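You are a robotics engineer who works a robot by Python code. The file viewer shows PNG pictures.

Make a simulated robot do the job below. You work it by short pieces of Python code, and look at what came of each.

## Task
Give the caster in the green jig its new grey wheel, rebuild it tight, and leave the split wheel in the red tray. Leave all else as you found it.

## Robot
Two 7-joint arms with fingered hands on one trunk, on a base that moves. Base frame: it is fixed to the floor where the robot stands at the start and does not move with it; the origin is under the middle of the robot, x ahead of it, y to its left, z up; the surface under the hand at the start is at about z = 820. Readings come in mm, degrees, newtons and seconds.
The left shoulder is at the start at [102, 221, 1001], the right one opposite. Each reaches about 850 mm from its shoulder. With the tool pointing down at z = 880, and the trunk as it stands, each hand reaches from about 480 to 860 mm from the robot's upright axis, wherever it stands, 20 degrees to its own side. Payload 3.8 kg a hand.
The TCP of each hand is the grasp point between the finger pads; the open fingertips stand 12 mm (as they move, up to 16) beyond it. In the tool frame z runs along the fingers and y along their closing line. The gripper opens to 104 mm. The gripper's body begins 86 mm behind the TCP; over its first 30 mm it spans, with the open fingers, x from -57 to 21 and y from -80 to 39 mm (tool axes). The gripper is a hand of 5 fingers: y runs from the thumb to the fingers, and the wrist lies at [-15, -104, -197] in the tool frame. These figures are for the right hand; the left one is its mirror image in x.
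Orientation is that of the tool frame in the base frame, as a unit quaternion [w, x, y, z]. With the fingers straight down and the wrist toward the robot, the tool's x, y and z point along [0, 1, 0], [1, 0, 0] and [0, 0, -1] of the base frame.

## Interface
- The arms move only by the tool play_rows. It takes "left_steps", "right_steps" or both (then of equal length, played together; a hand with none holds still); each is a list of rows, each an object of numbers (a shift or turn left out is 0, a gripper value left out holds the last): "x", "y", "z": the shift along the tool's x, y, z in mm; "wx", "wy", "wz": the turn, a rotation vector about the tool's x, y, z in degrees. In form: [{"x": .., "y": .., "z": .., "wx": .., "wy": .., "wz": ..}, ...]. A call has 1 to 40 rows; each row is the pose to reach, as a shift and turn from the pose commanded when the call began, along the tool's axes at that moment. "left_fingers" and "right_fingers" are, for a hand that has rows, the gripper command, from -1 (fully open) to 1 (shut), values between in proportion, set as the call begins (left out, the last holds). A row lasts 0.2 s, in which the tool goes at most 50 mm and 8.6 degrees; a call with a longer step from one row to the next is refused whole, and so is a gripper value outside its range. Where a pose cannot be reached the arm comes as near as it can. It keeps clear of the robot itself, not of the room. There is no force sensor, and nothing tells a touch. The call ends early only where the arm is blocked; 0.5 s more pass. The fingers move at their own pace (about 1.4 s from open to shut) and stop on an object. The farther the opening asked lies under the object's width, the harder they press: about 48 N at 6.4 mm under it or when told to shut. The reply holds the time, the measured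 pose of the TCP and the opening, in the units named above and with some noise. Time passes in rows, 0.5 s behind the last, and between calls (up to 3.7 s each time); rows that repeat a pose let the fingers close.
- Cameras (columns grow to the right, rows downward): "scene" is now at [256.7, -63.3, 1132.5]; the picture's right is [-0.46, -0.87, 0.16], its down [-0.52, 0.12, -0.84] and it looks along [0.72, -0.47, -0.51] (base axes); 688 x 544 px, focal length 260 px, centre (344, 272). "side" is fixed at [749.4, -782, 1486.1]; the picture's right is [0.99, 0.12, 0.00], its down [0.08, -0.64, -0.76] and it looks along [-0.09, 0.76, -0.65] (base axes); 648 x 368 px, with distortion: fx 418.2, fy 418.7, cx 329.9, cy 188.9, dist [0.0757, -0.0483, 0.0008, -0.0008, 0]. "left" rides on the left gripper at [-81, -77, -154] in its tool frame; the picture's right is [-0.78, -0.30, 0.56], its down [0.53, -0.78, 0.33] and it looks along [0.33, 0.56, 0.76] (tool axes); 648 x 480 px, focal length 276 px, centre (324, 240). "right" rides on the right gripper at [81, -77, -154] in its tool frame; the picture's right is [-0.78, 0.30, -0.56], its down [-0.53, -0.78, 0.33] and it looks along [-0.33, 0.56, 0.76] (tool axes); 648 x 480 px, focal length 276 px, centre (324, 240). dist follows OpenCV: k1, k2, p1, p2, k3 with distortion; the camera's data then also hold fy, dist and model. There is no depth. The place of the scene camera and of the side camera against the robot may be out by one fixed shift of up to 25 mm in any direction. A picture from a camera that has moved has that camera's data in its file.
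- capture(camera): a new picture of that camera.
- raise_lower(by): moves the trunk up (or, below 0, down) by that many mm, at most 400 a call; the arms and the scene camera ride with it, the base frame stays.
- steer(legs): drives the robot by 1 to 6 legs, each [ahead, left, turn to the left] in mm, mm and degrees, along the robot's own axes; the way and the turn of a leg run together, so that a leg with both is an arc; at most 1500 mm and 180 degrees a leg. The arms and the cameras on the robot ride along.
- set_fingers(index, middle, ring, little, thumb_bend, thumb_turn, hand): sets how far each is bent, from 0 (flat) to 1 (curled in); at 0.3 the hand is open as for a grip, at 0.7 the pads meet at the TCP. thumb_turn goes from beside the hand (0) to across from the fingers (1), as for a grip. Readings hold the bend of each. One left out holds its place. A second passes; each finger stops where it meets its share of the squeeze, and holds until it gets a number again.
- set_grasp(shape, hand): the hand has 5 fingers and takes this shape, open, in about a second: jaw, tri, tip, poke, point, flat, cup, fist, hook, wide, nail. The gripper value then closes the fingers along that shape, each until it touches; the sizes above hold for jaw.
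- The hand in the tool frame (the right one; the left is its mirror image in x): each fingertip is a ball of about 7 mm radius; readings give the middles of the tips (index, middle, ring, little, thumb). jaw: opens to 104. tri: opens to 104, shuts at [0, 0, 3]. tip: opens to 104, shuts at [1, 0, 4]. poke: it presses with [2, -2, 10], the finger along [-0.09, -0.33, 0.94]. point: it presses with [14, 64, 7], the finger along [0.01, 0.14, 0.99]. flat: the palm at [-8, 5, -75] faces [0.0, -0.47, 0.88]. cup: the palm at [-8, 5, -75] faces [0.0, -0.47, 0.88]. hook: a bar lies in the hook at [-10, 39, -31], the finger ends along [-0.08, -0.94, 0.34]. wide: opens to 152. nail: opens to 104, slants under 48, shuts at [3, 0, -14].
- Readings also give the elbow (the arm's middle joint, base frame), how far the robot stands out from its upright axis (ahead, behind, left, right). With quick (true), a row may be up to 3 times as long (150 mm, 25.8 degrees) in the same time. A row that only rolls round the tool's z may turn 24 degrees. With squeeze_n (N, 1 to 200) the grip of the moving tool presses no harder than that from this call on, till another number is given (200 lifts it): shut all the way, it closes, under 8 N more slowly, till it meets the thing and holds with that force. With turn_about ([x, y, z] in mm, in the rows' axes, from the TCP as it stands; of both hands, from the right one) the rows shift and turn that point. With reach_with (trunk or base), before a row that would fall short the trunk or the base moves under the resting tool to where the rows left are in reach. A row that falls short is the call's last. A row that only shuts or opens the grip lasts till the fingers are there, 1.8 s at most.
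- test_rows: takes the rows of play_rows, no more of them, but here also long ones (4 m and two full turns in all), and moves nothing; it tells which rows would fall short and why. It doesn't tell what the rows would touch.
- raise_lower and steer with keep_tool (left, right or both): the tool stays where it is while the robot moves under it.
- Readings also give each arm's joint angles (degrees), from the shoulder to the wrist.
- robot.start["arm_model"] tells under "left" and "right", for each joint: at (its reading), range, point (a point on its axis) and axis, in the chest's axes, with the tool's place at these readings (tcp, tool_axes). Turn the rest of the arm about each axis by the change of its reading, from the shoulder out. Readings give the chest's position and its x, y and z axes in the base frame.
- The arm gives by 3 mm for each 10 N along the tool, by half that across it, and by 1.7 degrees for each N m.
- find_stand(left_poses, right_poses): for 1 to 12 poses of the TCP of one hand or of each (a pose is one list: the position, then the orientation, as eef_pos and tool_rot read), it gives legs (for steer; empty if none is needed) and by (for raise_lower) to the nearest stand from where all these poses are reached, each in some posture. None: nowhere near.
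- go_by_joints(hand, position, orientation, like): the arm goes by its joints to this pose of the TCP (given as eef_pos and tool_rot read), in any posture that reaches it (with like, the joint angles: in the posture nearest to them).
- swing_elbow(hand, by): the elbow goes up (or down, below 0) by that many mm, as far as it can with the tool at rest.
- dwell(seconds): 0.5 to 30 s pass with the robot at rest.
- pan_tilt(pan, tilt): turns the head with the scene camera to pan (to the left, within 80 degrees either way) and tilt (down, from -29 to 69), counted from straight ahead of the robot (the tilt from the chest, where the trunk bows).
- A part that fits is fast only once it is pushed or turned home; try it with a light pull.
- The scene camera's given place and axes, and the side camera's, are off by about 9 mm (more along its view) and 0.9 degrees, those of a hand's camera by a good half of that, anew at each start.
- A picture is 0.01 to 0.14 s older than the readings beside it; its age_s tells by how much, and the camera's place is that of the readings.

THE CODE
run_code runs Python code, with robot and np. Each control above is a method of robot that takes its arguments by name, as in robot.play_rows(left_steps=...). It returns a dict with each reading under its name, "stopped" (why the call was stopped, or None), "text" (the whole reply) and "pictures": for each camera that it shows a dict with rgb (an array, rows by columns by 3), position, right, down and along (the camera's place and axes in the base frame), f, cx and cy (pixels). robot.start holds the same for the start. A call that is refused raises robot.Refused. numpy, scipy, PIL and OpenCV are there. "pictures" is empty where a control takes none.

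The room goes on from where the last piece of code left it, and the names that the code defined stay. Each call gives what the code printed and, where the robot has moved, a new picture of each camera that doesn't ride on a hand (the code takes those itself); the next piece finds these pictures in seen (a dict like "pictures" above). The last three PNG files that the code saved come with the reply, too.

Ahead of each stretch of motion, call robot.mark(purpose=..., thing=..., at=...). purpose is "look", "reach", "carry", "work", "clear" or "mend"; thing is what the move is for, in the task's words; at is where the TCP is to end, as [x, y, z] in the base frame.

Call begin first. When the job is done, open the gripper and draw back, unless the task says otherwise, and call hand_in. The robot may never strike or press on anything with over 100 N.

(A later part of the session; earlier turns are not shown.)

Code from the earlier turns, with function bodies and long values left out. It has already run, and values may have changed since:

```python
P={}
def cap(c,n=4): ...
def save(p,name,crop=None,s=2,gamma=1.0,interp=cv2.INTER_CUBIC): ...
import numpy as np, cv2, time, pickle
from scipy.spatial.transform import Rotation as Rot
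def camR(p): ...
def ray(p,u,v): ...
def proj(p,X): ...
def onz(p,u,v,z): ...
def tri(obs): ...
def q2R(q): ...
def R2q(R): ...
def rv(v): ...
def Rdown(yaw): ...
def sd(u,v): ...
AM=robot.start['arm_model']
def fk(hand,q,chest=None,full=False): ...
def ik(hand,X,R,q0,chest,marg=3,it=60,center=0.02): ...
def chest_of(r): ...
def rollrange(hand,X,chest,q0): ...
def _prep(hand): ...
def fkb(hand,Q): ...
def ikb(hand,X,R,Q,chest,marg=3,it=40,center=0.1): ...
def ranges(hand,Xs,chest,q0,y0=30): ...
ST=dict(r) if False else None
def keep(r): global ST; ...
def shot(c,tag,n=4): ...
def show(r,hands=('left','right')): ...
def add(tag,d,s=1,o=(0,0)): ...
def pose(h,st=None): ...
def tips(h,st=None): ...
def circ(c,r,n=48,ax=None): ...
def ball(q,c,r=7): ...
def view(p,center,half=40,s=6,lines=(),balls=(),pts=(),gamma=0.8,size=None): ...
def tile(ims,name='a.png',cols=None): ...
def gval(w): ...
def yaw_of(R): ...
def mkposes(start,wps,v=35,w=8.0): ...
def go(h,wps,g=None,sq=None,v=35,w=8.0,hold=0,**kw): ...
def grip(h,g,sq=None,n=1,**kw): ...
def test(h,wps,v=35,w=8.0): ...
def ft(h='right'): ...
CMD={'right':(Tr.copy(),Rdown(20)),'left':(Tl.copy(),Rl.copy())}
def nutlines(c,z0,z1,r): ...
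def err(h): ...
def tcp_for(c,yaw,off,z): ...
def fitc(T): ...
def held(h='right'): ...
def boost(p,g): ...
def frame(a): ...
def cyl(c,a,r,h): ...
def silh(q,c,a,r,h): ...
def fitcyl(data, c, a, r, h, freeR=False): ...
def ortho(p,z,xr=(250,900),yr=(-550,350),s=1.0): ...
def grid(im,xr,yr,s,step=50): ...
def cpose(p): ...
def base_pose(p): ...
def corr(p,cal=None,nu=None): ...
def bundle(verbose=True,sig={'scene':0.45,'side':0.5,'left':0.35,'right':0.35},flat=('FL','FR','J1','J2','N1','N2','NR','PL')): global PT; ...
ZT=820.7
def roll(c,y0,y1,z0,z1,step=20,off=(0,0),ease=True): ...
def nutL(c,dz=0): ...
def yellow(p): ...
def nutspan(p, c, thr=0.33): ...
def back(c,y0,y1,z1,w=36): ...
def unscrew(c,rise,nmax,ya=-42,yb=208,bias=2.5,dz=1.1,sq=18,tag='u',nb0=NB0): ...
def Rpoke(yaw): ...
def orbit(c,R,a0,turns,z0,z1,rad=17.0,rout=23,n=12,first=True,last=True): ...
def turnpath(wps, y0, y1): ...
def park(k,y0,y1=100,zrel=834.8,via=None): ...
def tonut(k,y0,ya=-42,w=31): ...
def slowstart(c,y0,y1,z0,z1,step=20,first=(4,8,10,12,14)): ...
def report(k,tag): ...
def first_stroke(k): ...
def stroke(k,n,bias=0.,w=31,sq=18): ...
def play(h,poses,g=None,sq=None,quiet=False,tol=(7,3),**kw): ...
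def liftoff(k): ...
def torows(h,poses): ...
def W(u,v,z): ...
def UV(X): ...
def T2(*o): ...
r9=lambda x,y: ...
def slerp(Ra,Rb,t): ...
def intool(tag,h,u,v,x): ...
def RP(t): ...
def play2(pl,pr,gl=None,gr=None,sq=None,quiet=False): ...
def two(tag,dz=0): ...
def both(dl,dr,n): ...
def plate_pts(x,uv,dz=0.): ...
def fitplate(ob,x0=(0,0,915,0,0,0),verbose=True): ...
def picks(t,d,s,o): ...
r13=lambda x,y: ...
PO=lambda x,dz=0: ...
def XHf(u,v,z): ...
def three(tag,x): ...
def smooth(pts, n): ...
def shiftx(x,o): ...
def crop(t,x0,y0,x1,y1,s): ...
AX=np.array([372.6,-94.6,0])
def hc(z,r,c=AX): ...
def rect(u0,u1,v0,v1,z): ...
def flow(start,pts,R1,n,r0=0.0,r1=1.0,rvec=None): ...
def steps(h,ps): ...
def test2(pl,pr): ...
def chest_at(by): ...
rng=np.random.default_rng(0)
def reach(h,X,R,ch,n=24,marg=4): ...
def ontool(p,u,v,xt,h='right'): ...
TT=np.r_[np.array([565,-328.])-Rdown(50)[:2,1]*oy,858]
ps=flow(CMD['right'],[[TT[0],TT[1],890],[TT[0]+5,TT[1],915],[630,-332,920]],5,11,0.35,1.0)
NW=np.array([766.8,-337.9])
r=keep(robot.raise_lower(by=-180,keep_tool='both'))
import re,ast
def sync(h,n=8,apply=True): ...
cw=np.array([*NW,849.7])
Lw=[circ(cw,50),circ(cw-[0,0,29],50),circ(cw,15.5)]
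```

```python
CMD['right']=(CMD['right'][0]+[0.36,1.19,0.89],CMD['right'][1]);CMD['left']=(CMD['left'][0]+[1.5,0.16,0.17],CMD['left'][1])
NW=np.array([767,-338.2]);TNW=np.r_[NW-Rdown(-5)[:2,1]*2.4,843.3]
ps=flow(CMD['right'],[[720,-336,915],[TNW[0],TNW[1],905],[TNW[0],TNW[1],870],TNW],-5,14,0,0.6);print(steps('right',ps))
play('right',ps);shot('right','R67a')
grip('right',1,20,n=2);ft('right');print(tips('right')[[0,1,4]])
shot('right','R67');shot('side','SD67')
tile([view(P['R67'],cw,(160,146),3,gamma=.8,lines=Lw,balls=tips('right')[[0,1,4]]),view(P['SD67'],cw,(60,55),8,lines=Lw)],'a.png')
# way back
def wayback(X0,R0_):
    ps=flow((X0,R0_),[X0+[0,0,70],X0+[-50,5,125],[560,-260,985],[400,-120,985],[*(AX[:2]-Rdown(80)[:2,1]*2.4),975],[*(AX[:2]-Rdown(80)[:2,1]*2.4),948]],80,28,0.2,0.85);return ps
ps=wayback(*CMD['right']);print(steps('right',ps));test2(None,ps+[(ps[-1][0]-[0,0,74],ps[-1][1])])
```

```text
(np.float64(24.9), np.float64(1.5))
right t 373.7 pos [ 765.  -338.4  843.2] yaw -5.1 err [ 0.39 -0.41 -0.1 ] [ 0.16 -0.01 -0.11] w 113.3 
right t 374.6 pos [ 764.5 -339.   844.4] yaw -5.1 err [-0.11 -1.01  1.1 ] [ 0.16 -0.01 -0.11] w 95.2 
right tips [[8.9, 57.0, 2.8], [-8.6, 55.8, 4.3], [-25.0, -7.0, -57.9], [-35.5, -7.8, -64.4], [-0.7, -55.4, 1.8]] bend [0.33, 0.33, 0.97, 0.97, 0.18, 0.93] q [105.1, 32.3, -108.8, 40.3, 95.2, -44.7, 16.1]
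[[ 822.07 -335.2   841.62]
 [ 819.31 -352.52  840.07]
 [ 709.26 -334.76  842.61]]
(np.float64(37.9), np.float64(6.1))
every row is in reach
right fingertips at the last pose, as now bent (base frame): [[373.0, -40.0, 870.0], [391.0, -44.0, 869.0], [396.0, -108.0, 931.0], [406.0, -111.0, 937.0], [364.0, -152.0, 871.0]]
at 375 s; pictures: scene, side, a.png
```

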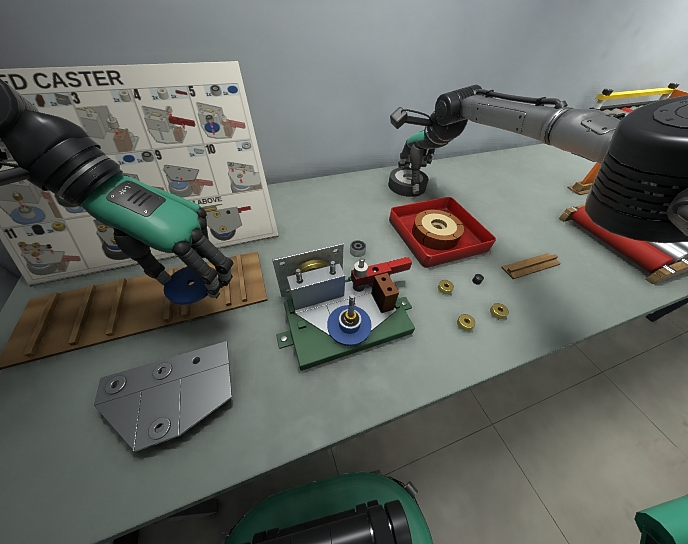

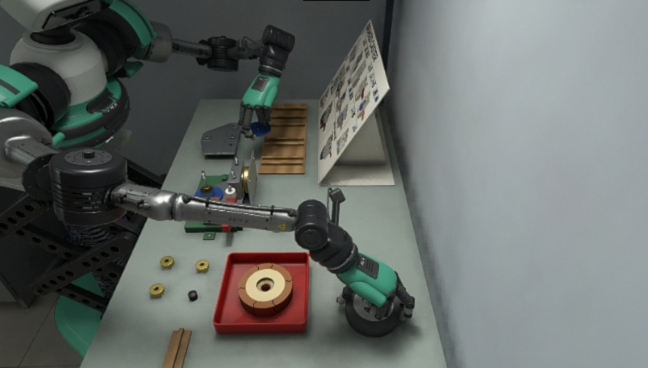

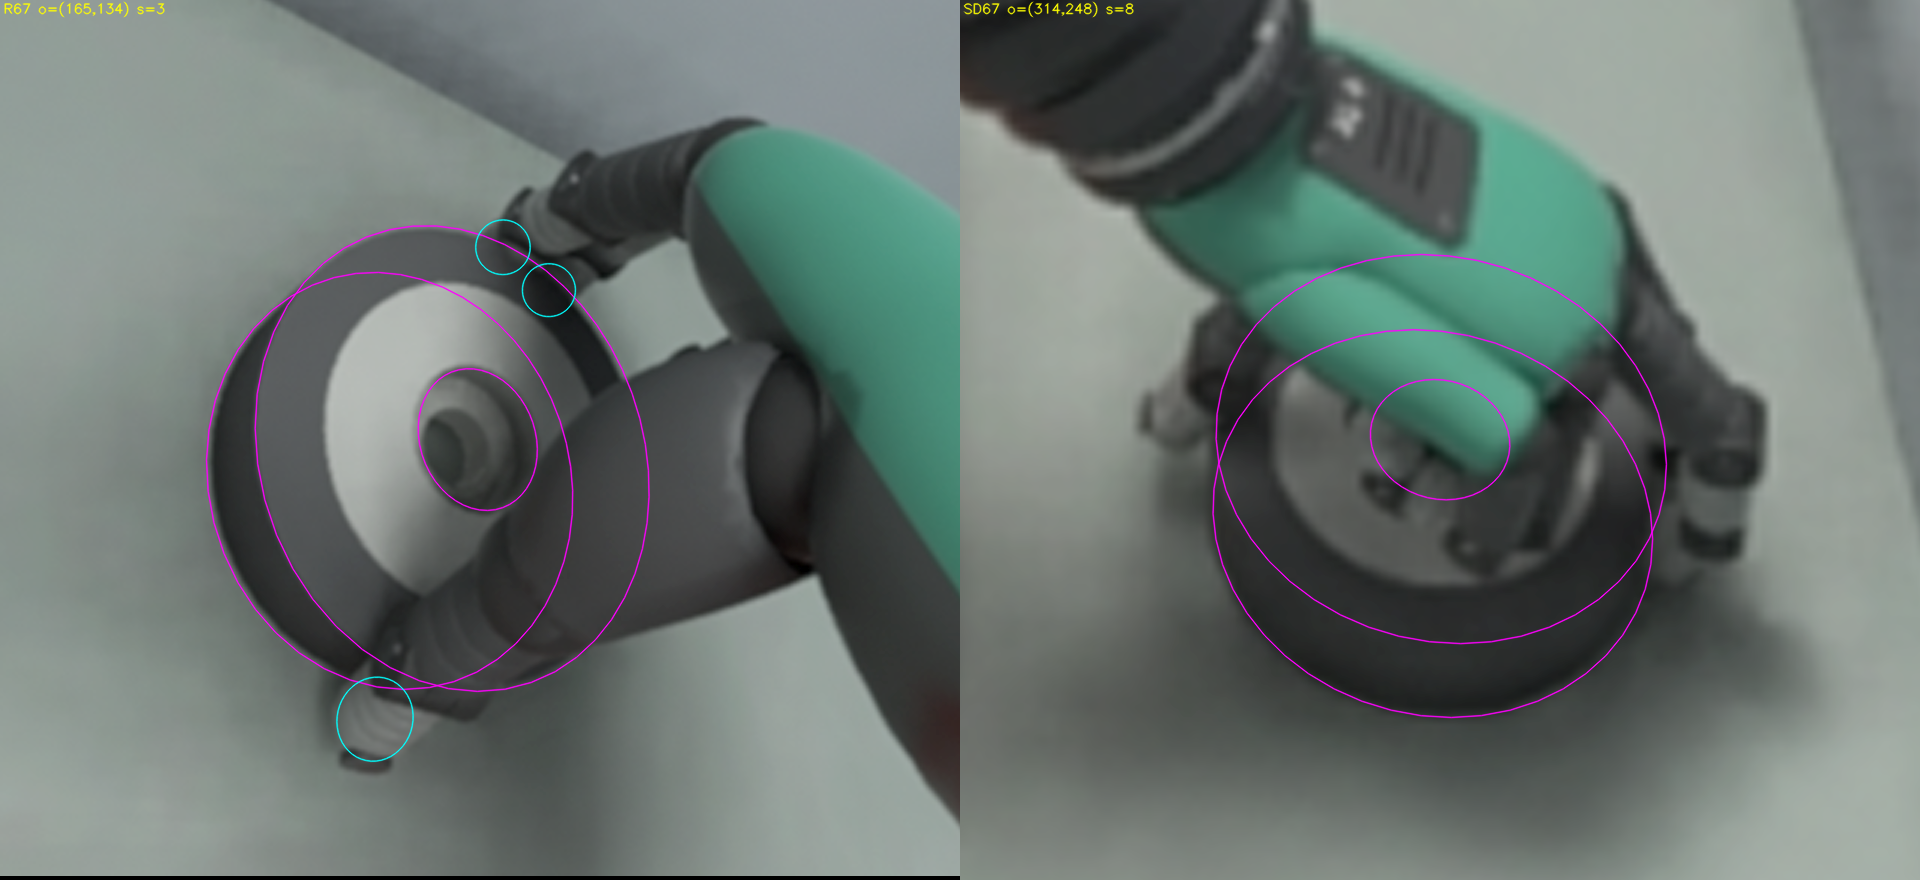

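```python
shot('right','R68');shot('side','SD68');shot('scene','S68')
print(robot.test_rows(right_steps=[{'z':0.01}])['text'],tips('right').round(1).tolist())
tile([view(P['R68'],(310,340),(80,73),6,gamma=.6,balls=tips('right')[[0,1,4]]),view(P['R63'],(310,340),(80,73),6,gamma=.6)],'a.png')
tile([view(P['SD68'],cw,(48,40),10,gamma=.7),view(P['SD64'],(255,285),(48,40),10,gamma=.7)],'b.png')
```

```text
every row is in reach
right fingertips at the last pose, as now bent (base frame): [[822.0, -334.0, 840.0], [820.0, -352.0, 839.0], [756.0, -363.0, 901.0], [754.0, -373.0, 907.0], [710.0, -334.0, 841.0]] [[822.1, -335.2, 841.6], [819.3, -352.5, 840.1], [755.3, -363.4, 902.2], [753.6, -373.8, 908.7], [709.3, -334.8, 842.6]]
at 375 s; pictures: scene, side, a.png, b.png
```

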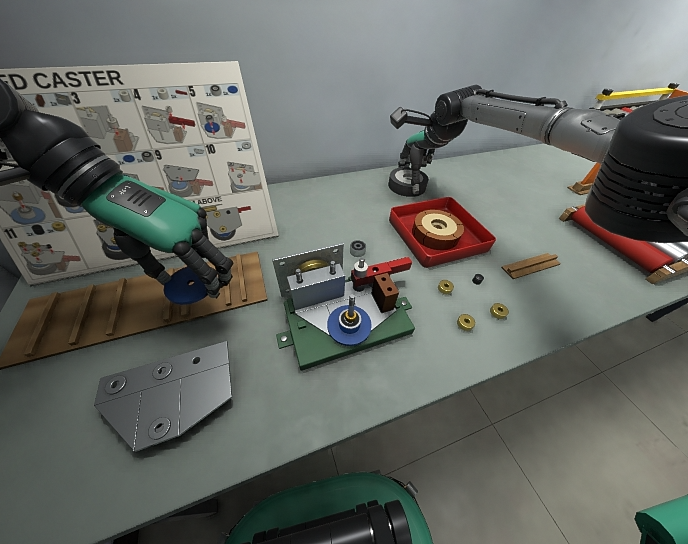

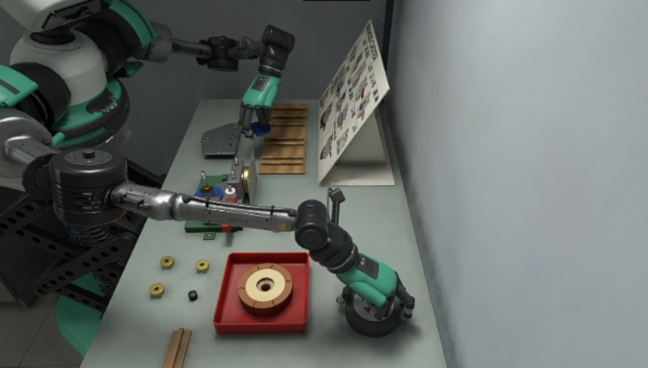

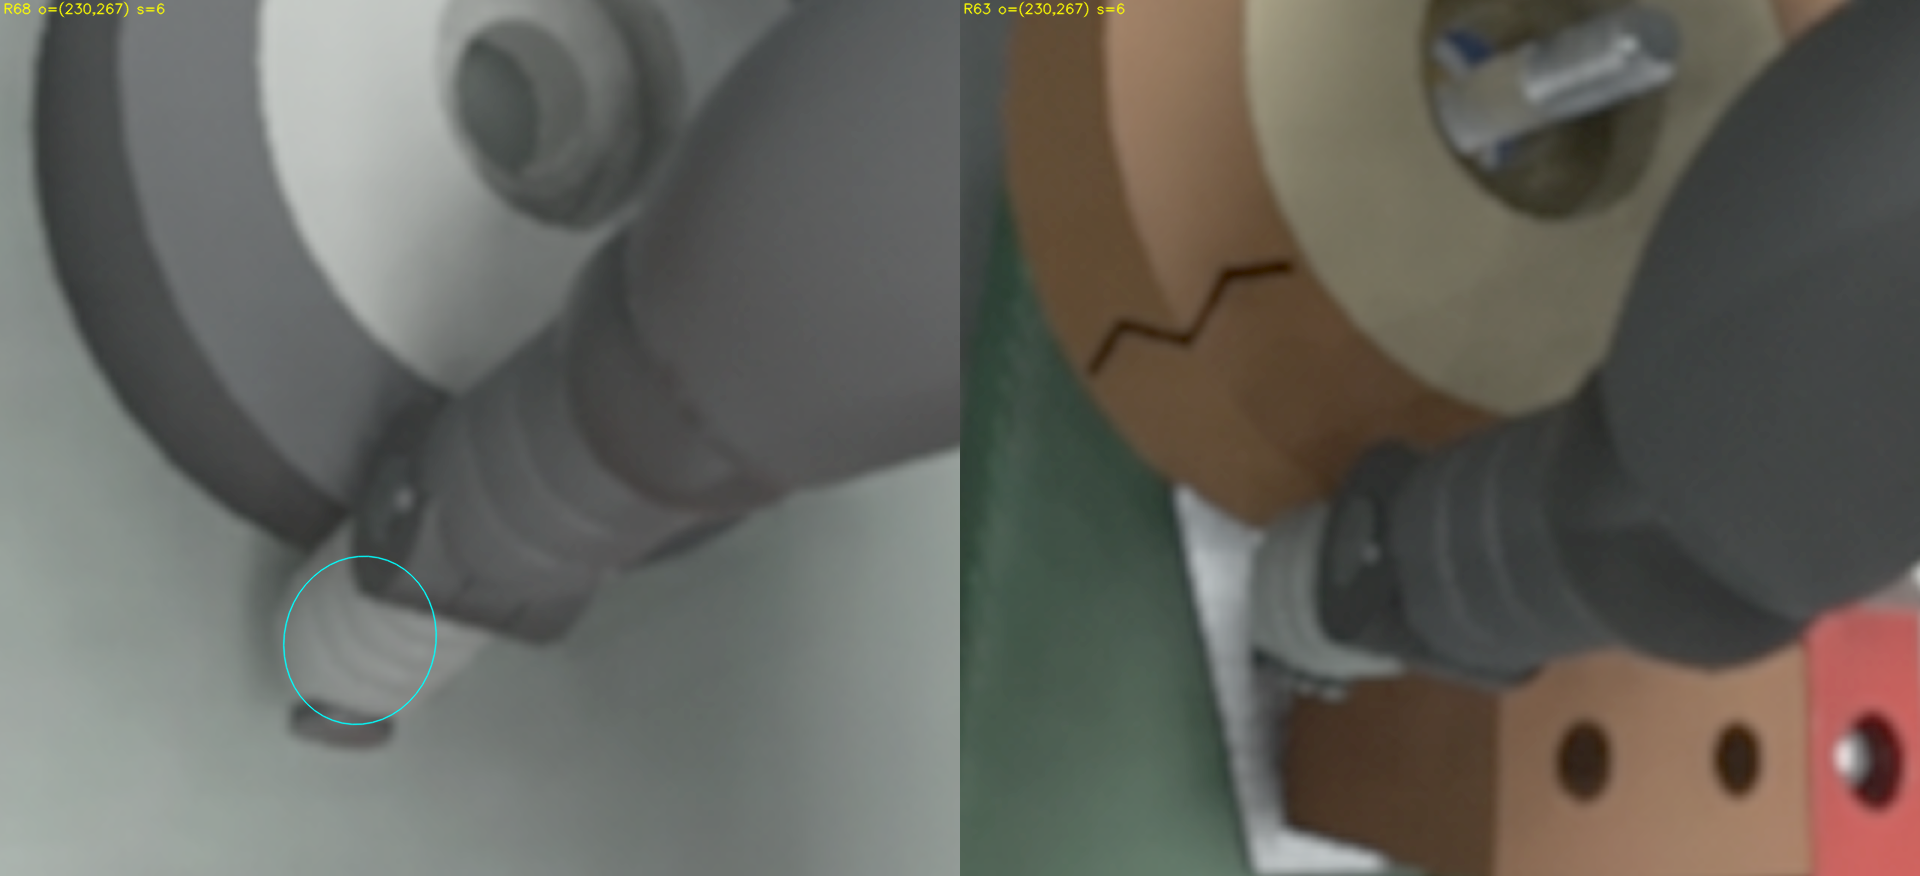

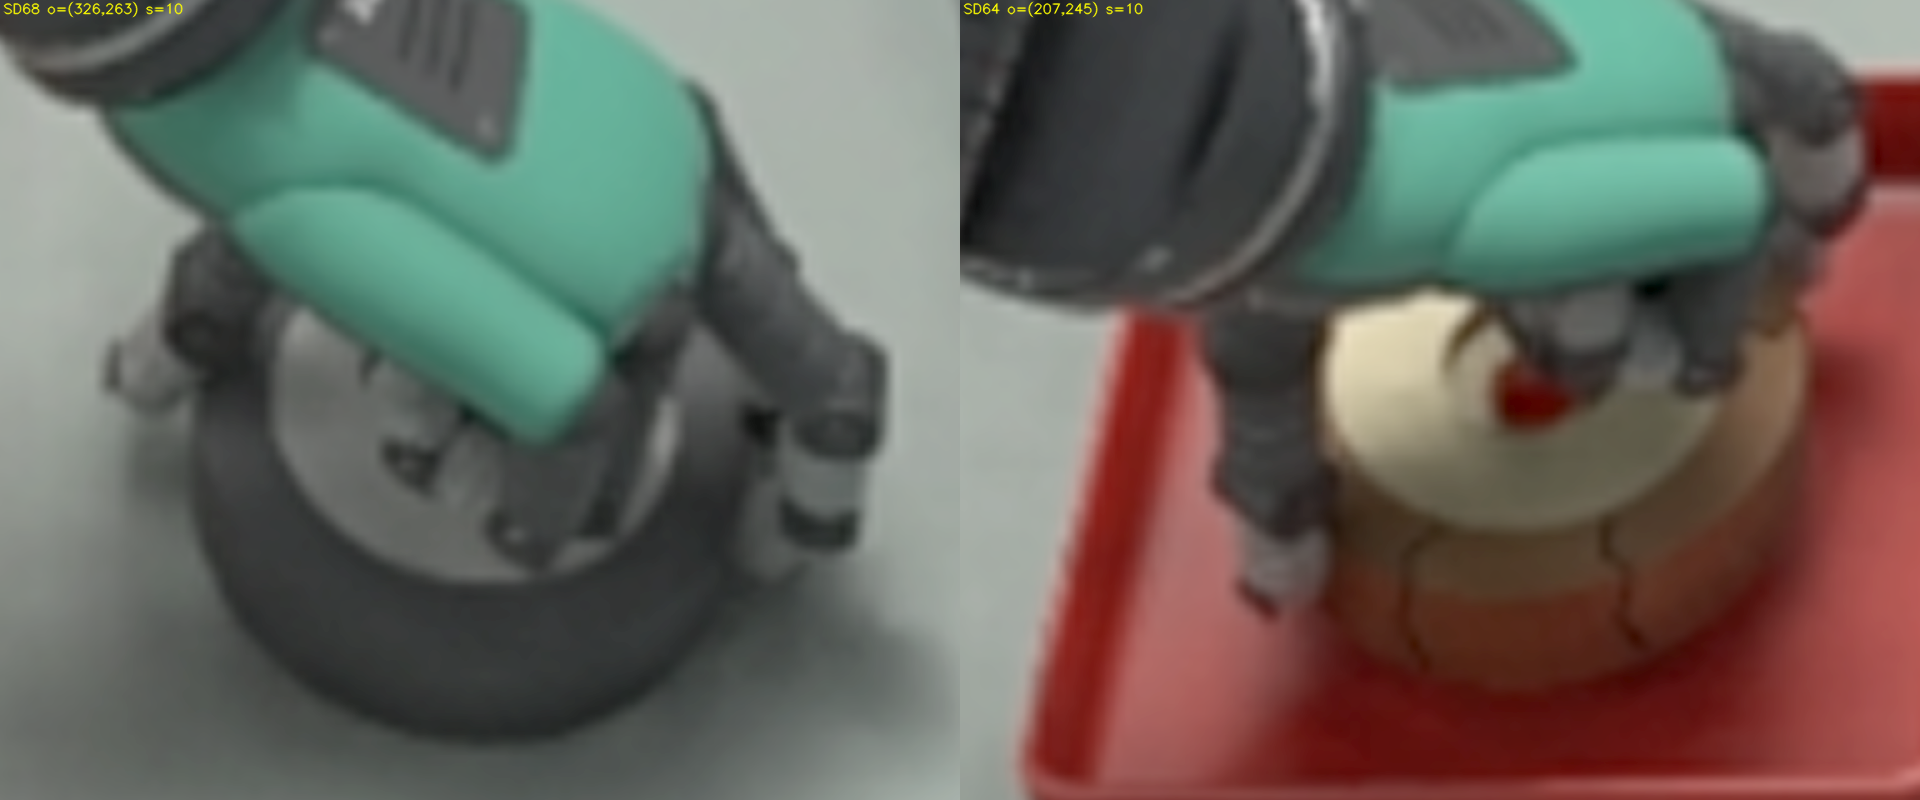

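```python
grip('right',1,20,n=2);ft('right');print(tips('right')[[0,1,4]])
shot('right','R69');shot('side','SD69')
tile([view(P['R69'],cw,(160,146),3,gamma=.7,lines=Lw,balls=tips('right')[[0,1,4]]),view(P['SD69'],cw,(48,44),10,gamma=.7,lines=Lw)],'a.png')
```

```text
right t 375.2 pos [ 764.8 -338.8  844.5] yaw -5.1 err [ 0.19 -0.81  1.2 ] [-0.01 -0.16 -0.11] w 95.9 
right tips [[8.9, 57.0, 2.8], [-8.4, 55.3, 3.0], [-24.3, -6.9, -63.0], [-36.0, -6.9, -66.9], [-1.1, -53.9, 3.3]] bend [0.32, 0.33, 1.0, 1.0, 0.32, 0.98] q [105.1, 32.4, -109.0, 40.7, 95.0, -44.3, 16.6]
[[ 822.37 -335.01  841.86]
 [ 819.14 -352.09  841.66]
 [ 711.03 -335.1   841.05]]
at 375 s; pictures: scene, side, a.png
```

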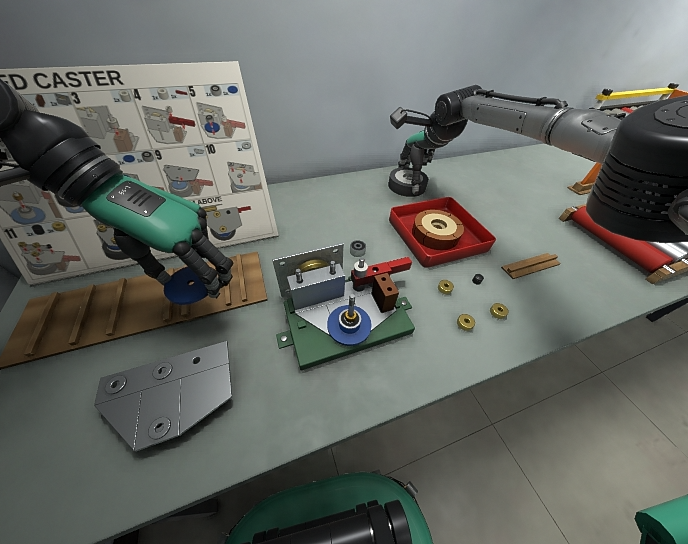

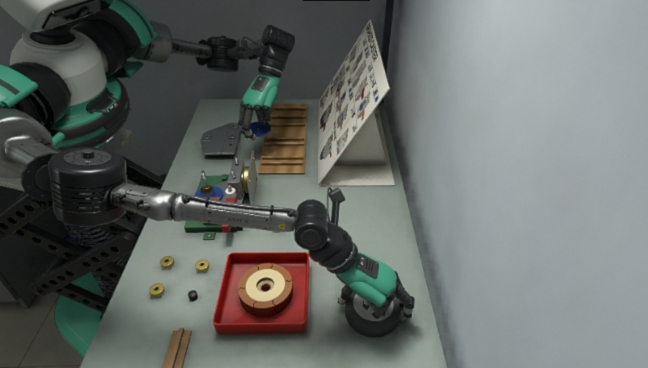

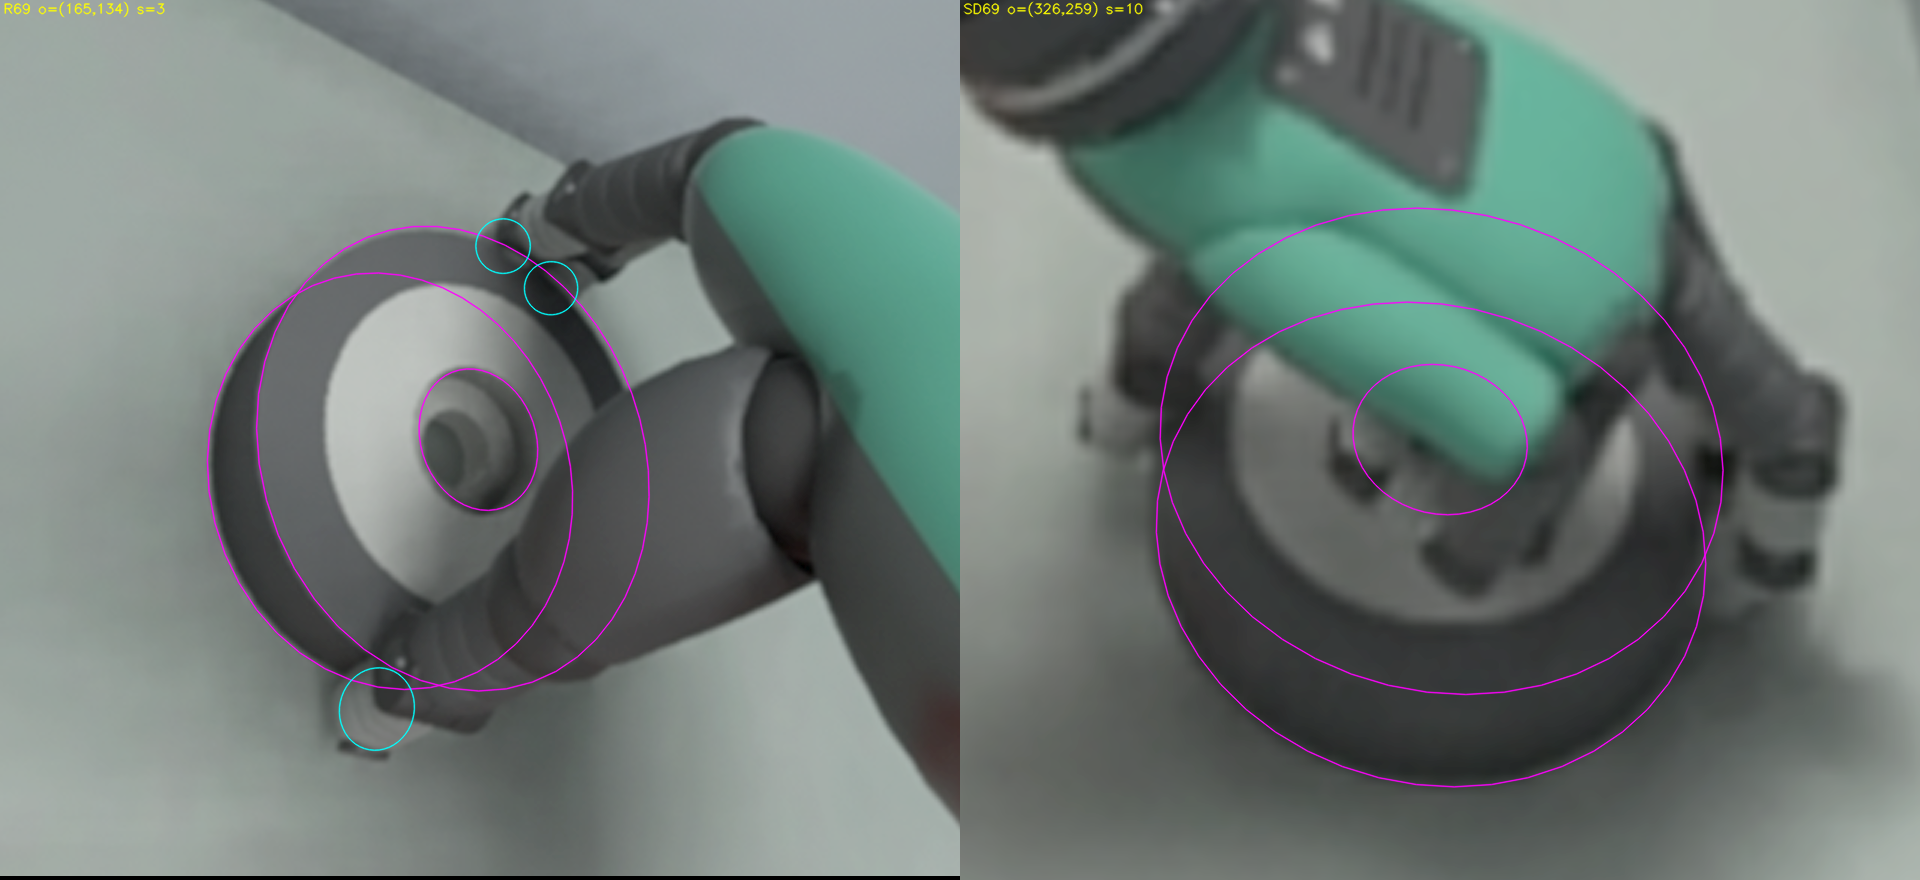

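```python
robot.mark(purpose='carry',thing='new grey wheel, to the axle',at=[372.2,-97,875])
go('right',[(TNW+[0,0,1.5],None,0.5),(TNW+[0,0,4],None,1.3),(TNW+[0,0,12],None,3)]);ft('right');print(tips('right')[[0,1,4]])
shot('right','R70');shot('side','SD70')
Lw2=[l+[0,0,11] for l in Lw]
tile([view(P['R70'],cw+[0,0,11],(160,146),3,gamma=.7,lines=Lw2,balls=tips('right')[[0,1,4]]),view(P['SD70'],cw,(48,44),10,gamma=.7,lines=Lw2)],'a.png')
```

```text
right t 377.2 pos [ 765.6 -338.2  854.9] yaw -5.1 err [ 0.99 -0.21 -0.4 ] [ 0.08  0.08 -0.11] w 95.9 
right tips [[8.6, 56.6, 3.8], [-8.4, 55.3, 3.0], [-25.2, -4.8, -64.8], [-37.3, -6.7, -70.7], [-0.9, -55.1, 3.0]] bend [0.33, 0.33, 1.0, 1.0, 0.32, 0.98] q [106.1, 32.7, -108.5, 41.1, 94.7, -45.6, 16.6]
[[ 822.74 -334.67  851.03]
 [ 819.93 -351.48  851.81]
 [ 710.63 -334.19  851.98]]
at 377 s; pictures: scene, side, a.png
```

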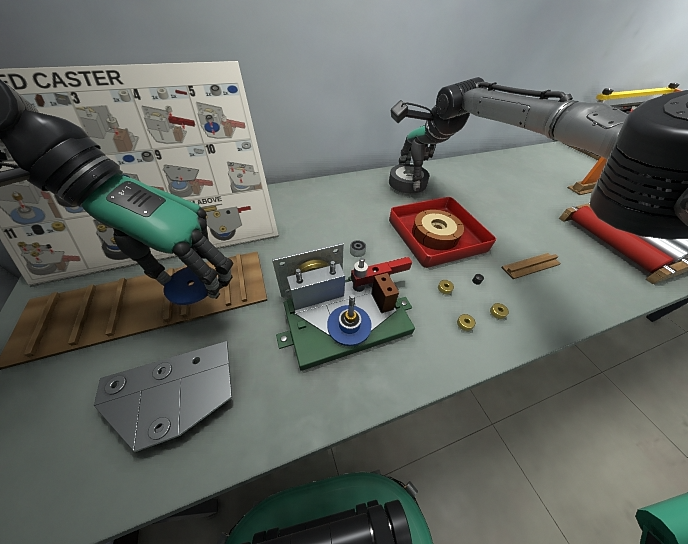

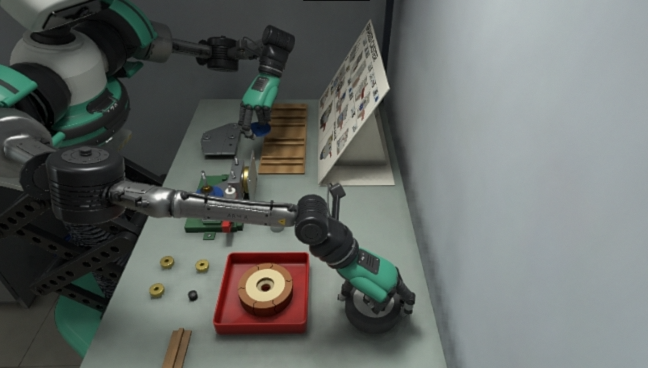

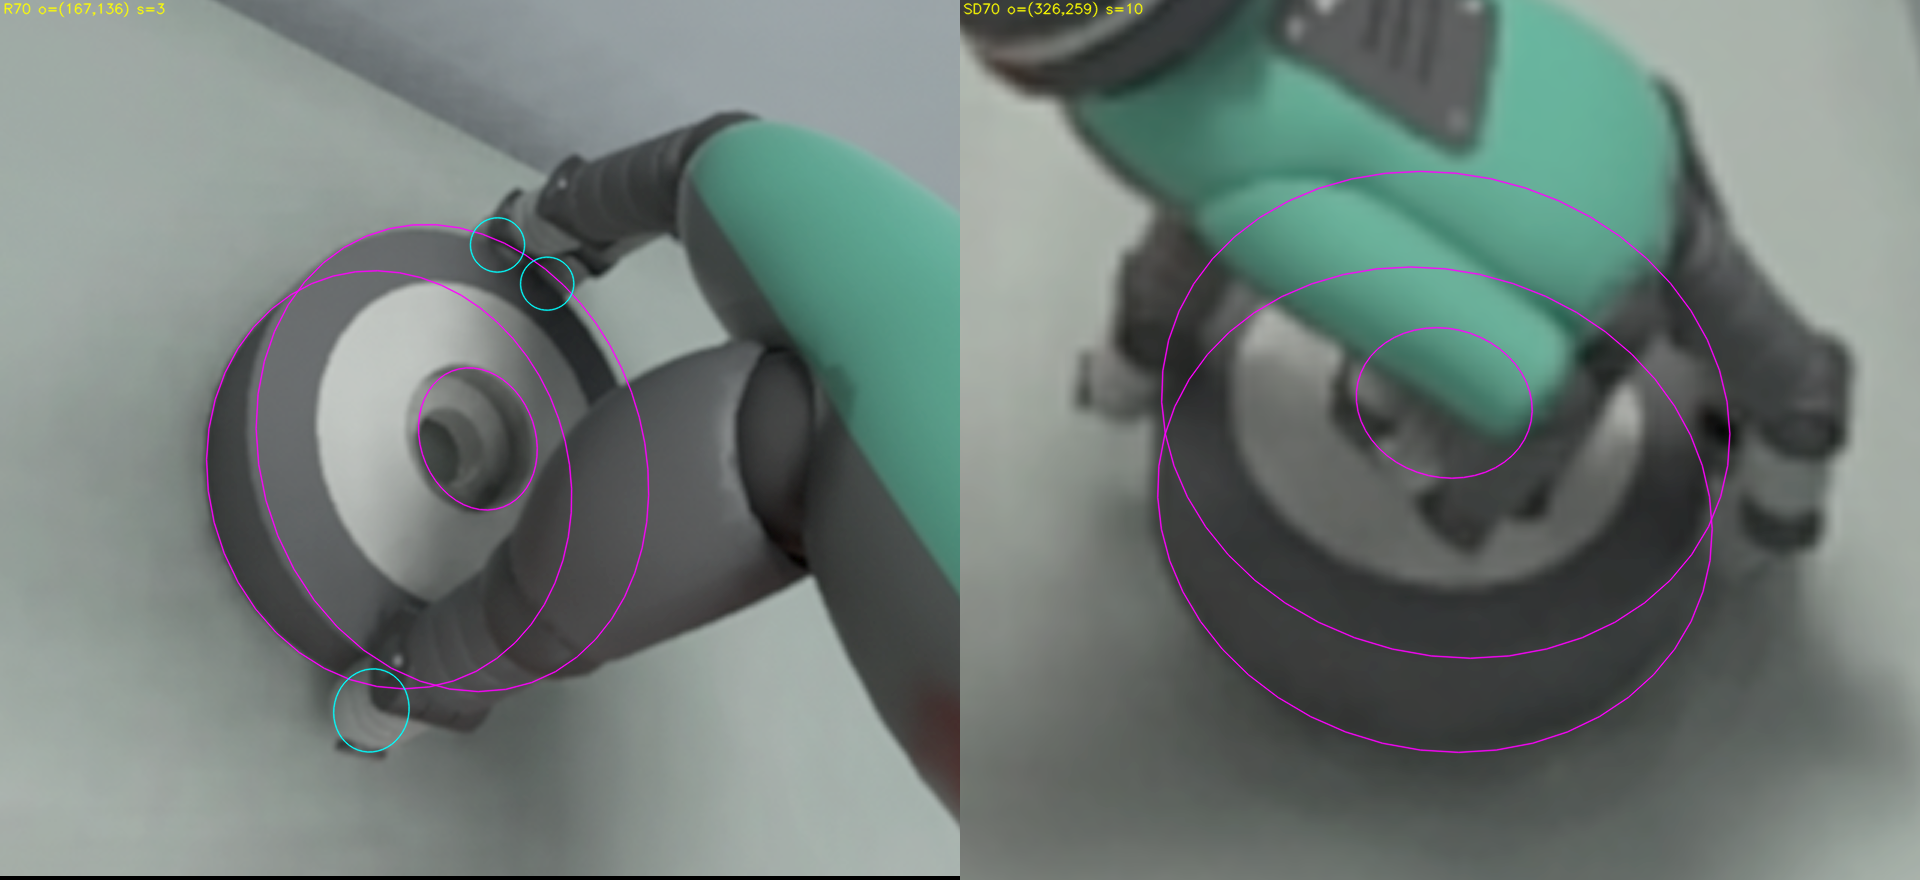

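```python
ps=flow(CMD['right'],[TNW+[-10,2,22],TNW+[-35,8,30]],0,6);play('right',ps);ft('right')
shot('right','R71')
def edgefit(t,c0,rs=(36.3,),zr=0):
    pass
ims=[crop(t,255,205,385,395,4) for t in ('R69','R70','R71')]
for im in ims:
    for x in range(0,520,40): cv2.line(im,(x,0),(x,760),(255,255,0),1)
    for y in range(0,760,40): cv2.line(im,(0,y),(520,y),(255,255,0),1)
tile([(255*(i/255.)**.6).astype(np.uint8) for i in ims],'a.png')
```

```text
right t 378.9 pos [ 729.2 -331.   873.3] yaw -0.1 err [-0.41 -1.01  0.  ] [ 0.24 -0.08 -0.08] w 95.4 
right tips [[8.6, 56.6, 3.8], [-9.2, 54.3, 4.1], [-25.3, -3.6, -64.8], [-37.3, -6.7, -70.7], [-0.9, -55.1, 3.0]] bend [0.33, 0.34, 1.0, 1.0, 0.33, 0.98] q [112.5, 42.7, -112.0, 59.6, 92.3, -45.4, 20.2]
at 379 s; pictures: scene, side, a.png
```

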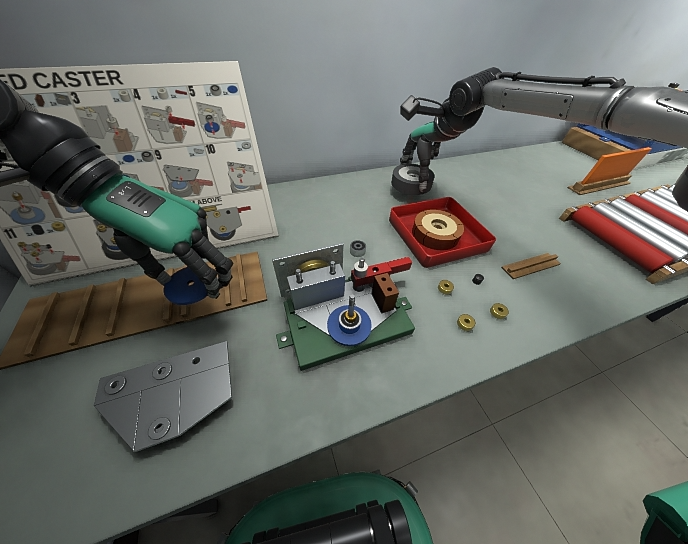

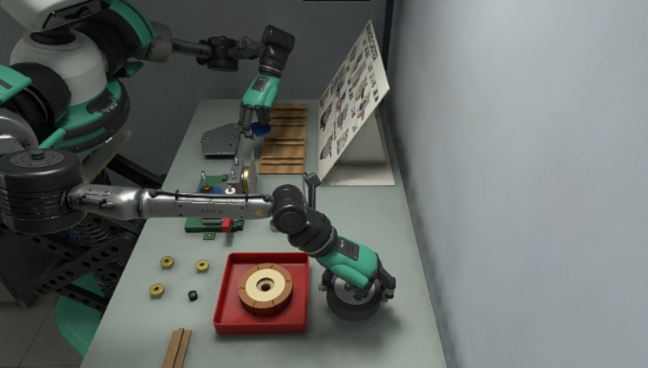

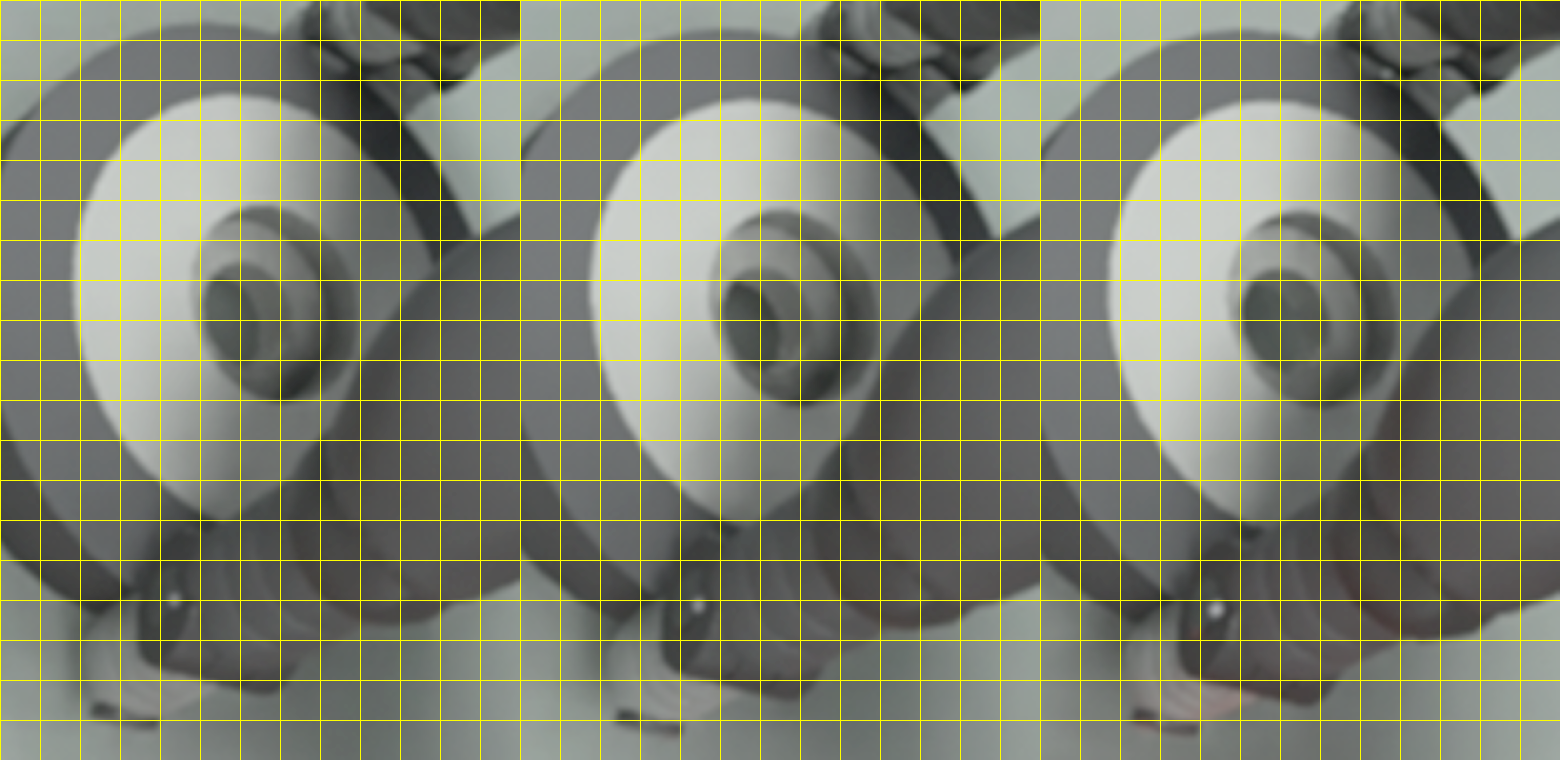

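```python
X0=CMD['right'][0];TA=np.r_[AX[:2]-Rdown(80)[:2,1]*1.5,946]
ps=flow(CMD['right'],[X0+[-15,10,45],[620,-260,975],[420,-130,985],[TA[0],TA[1],975],TA],80,26,0.1,0.85);print(steps('right',ps))
test2(None,ps)
play('right',ps);ft('right')
shot('right','R72');shot('left','L72');shot('scene','S72');shot('side','SD72')
cw=np.array([372.6,-94.6,946+5.5]);Lw=[circ(cw,50),circ(cw-[0,0,29],50),circ(cw,15.5),circ(cw,36.3)]
Ls2=[hc(915.3,3),hc(872,7.5),hc(861.5,15),hc(844.5,33)]
tile([view(P['R72'],cw,(128,120),3.7,gamma=.7,lines=Lw+Ls2),view(P['L72'],cw-[0,0,45],(75,72),6.2,gamma=.6,lines=Lw+Ls2)],'a.png')
tile([view(P['S72'],cw-[0,0,40],(60,60),8,gamma=.7,lines=Lw+Ls2),view(P['SD72'],cw-[0,0,40],(48,48),10,gamma=.7,lines=Lw+Ls2)],'b.png');print(chest_of(ST)[0],ST['left_eef_pos'])
```

```text
(np.float64(34.3), np.float64(5.3))
every row is in reach
right fingertips at the last pose, as now bent (base frame): [[373.0, -40.0, 941.0], [391.0, -45.0, 941.0], [396.0, -105.0, 1010.0], [408.0, -109.0, 1016.0], [364.0, -151.0, 942.0]]
right t 384.3 pos [372.1 -96.9 943.4] yaw 80.0 err [-0.24 -0.82 -2.6 ] [0.01 0.11 0.02] w 95.3 
right tips [[8.4, 55.0, 4.2], [-9.2, 54.3, 4.1], [-25.3, -3.6, -64.8], [-37.3, -6.7, -70.7], [-0.9, -55.1, 3.0]] bend [0.33, 0.34, 1.0, 1.0, 0.33, 0.98] q [119.8, 68.8, -97.5, 132.9, 112.3, -57.0, -19.4]
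[  31.9    0.  1096.3] [441.5, 115.5, 904.6]
at 384 s; pictures: scene, side, a.png, b.png
```

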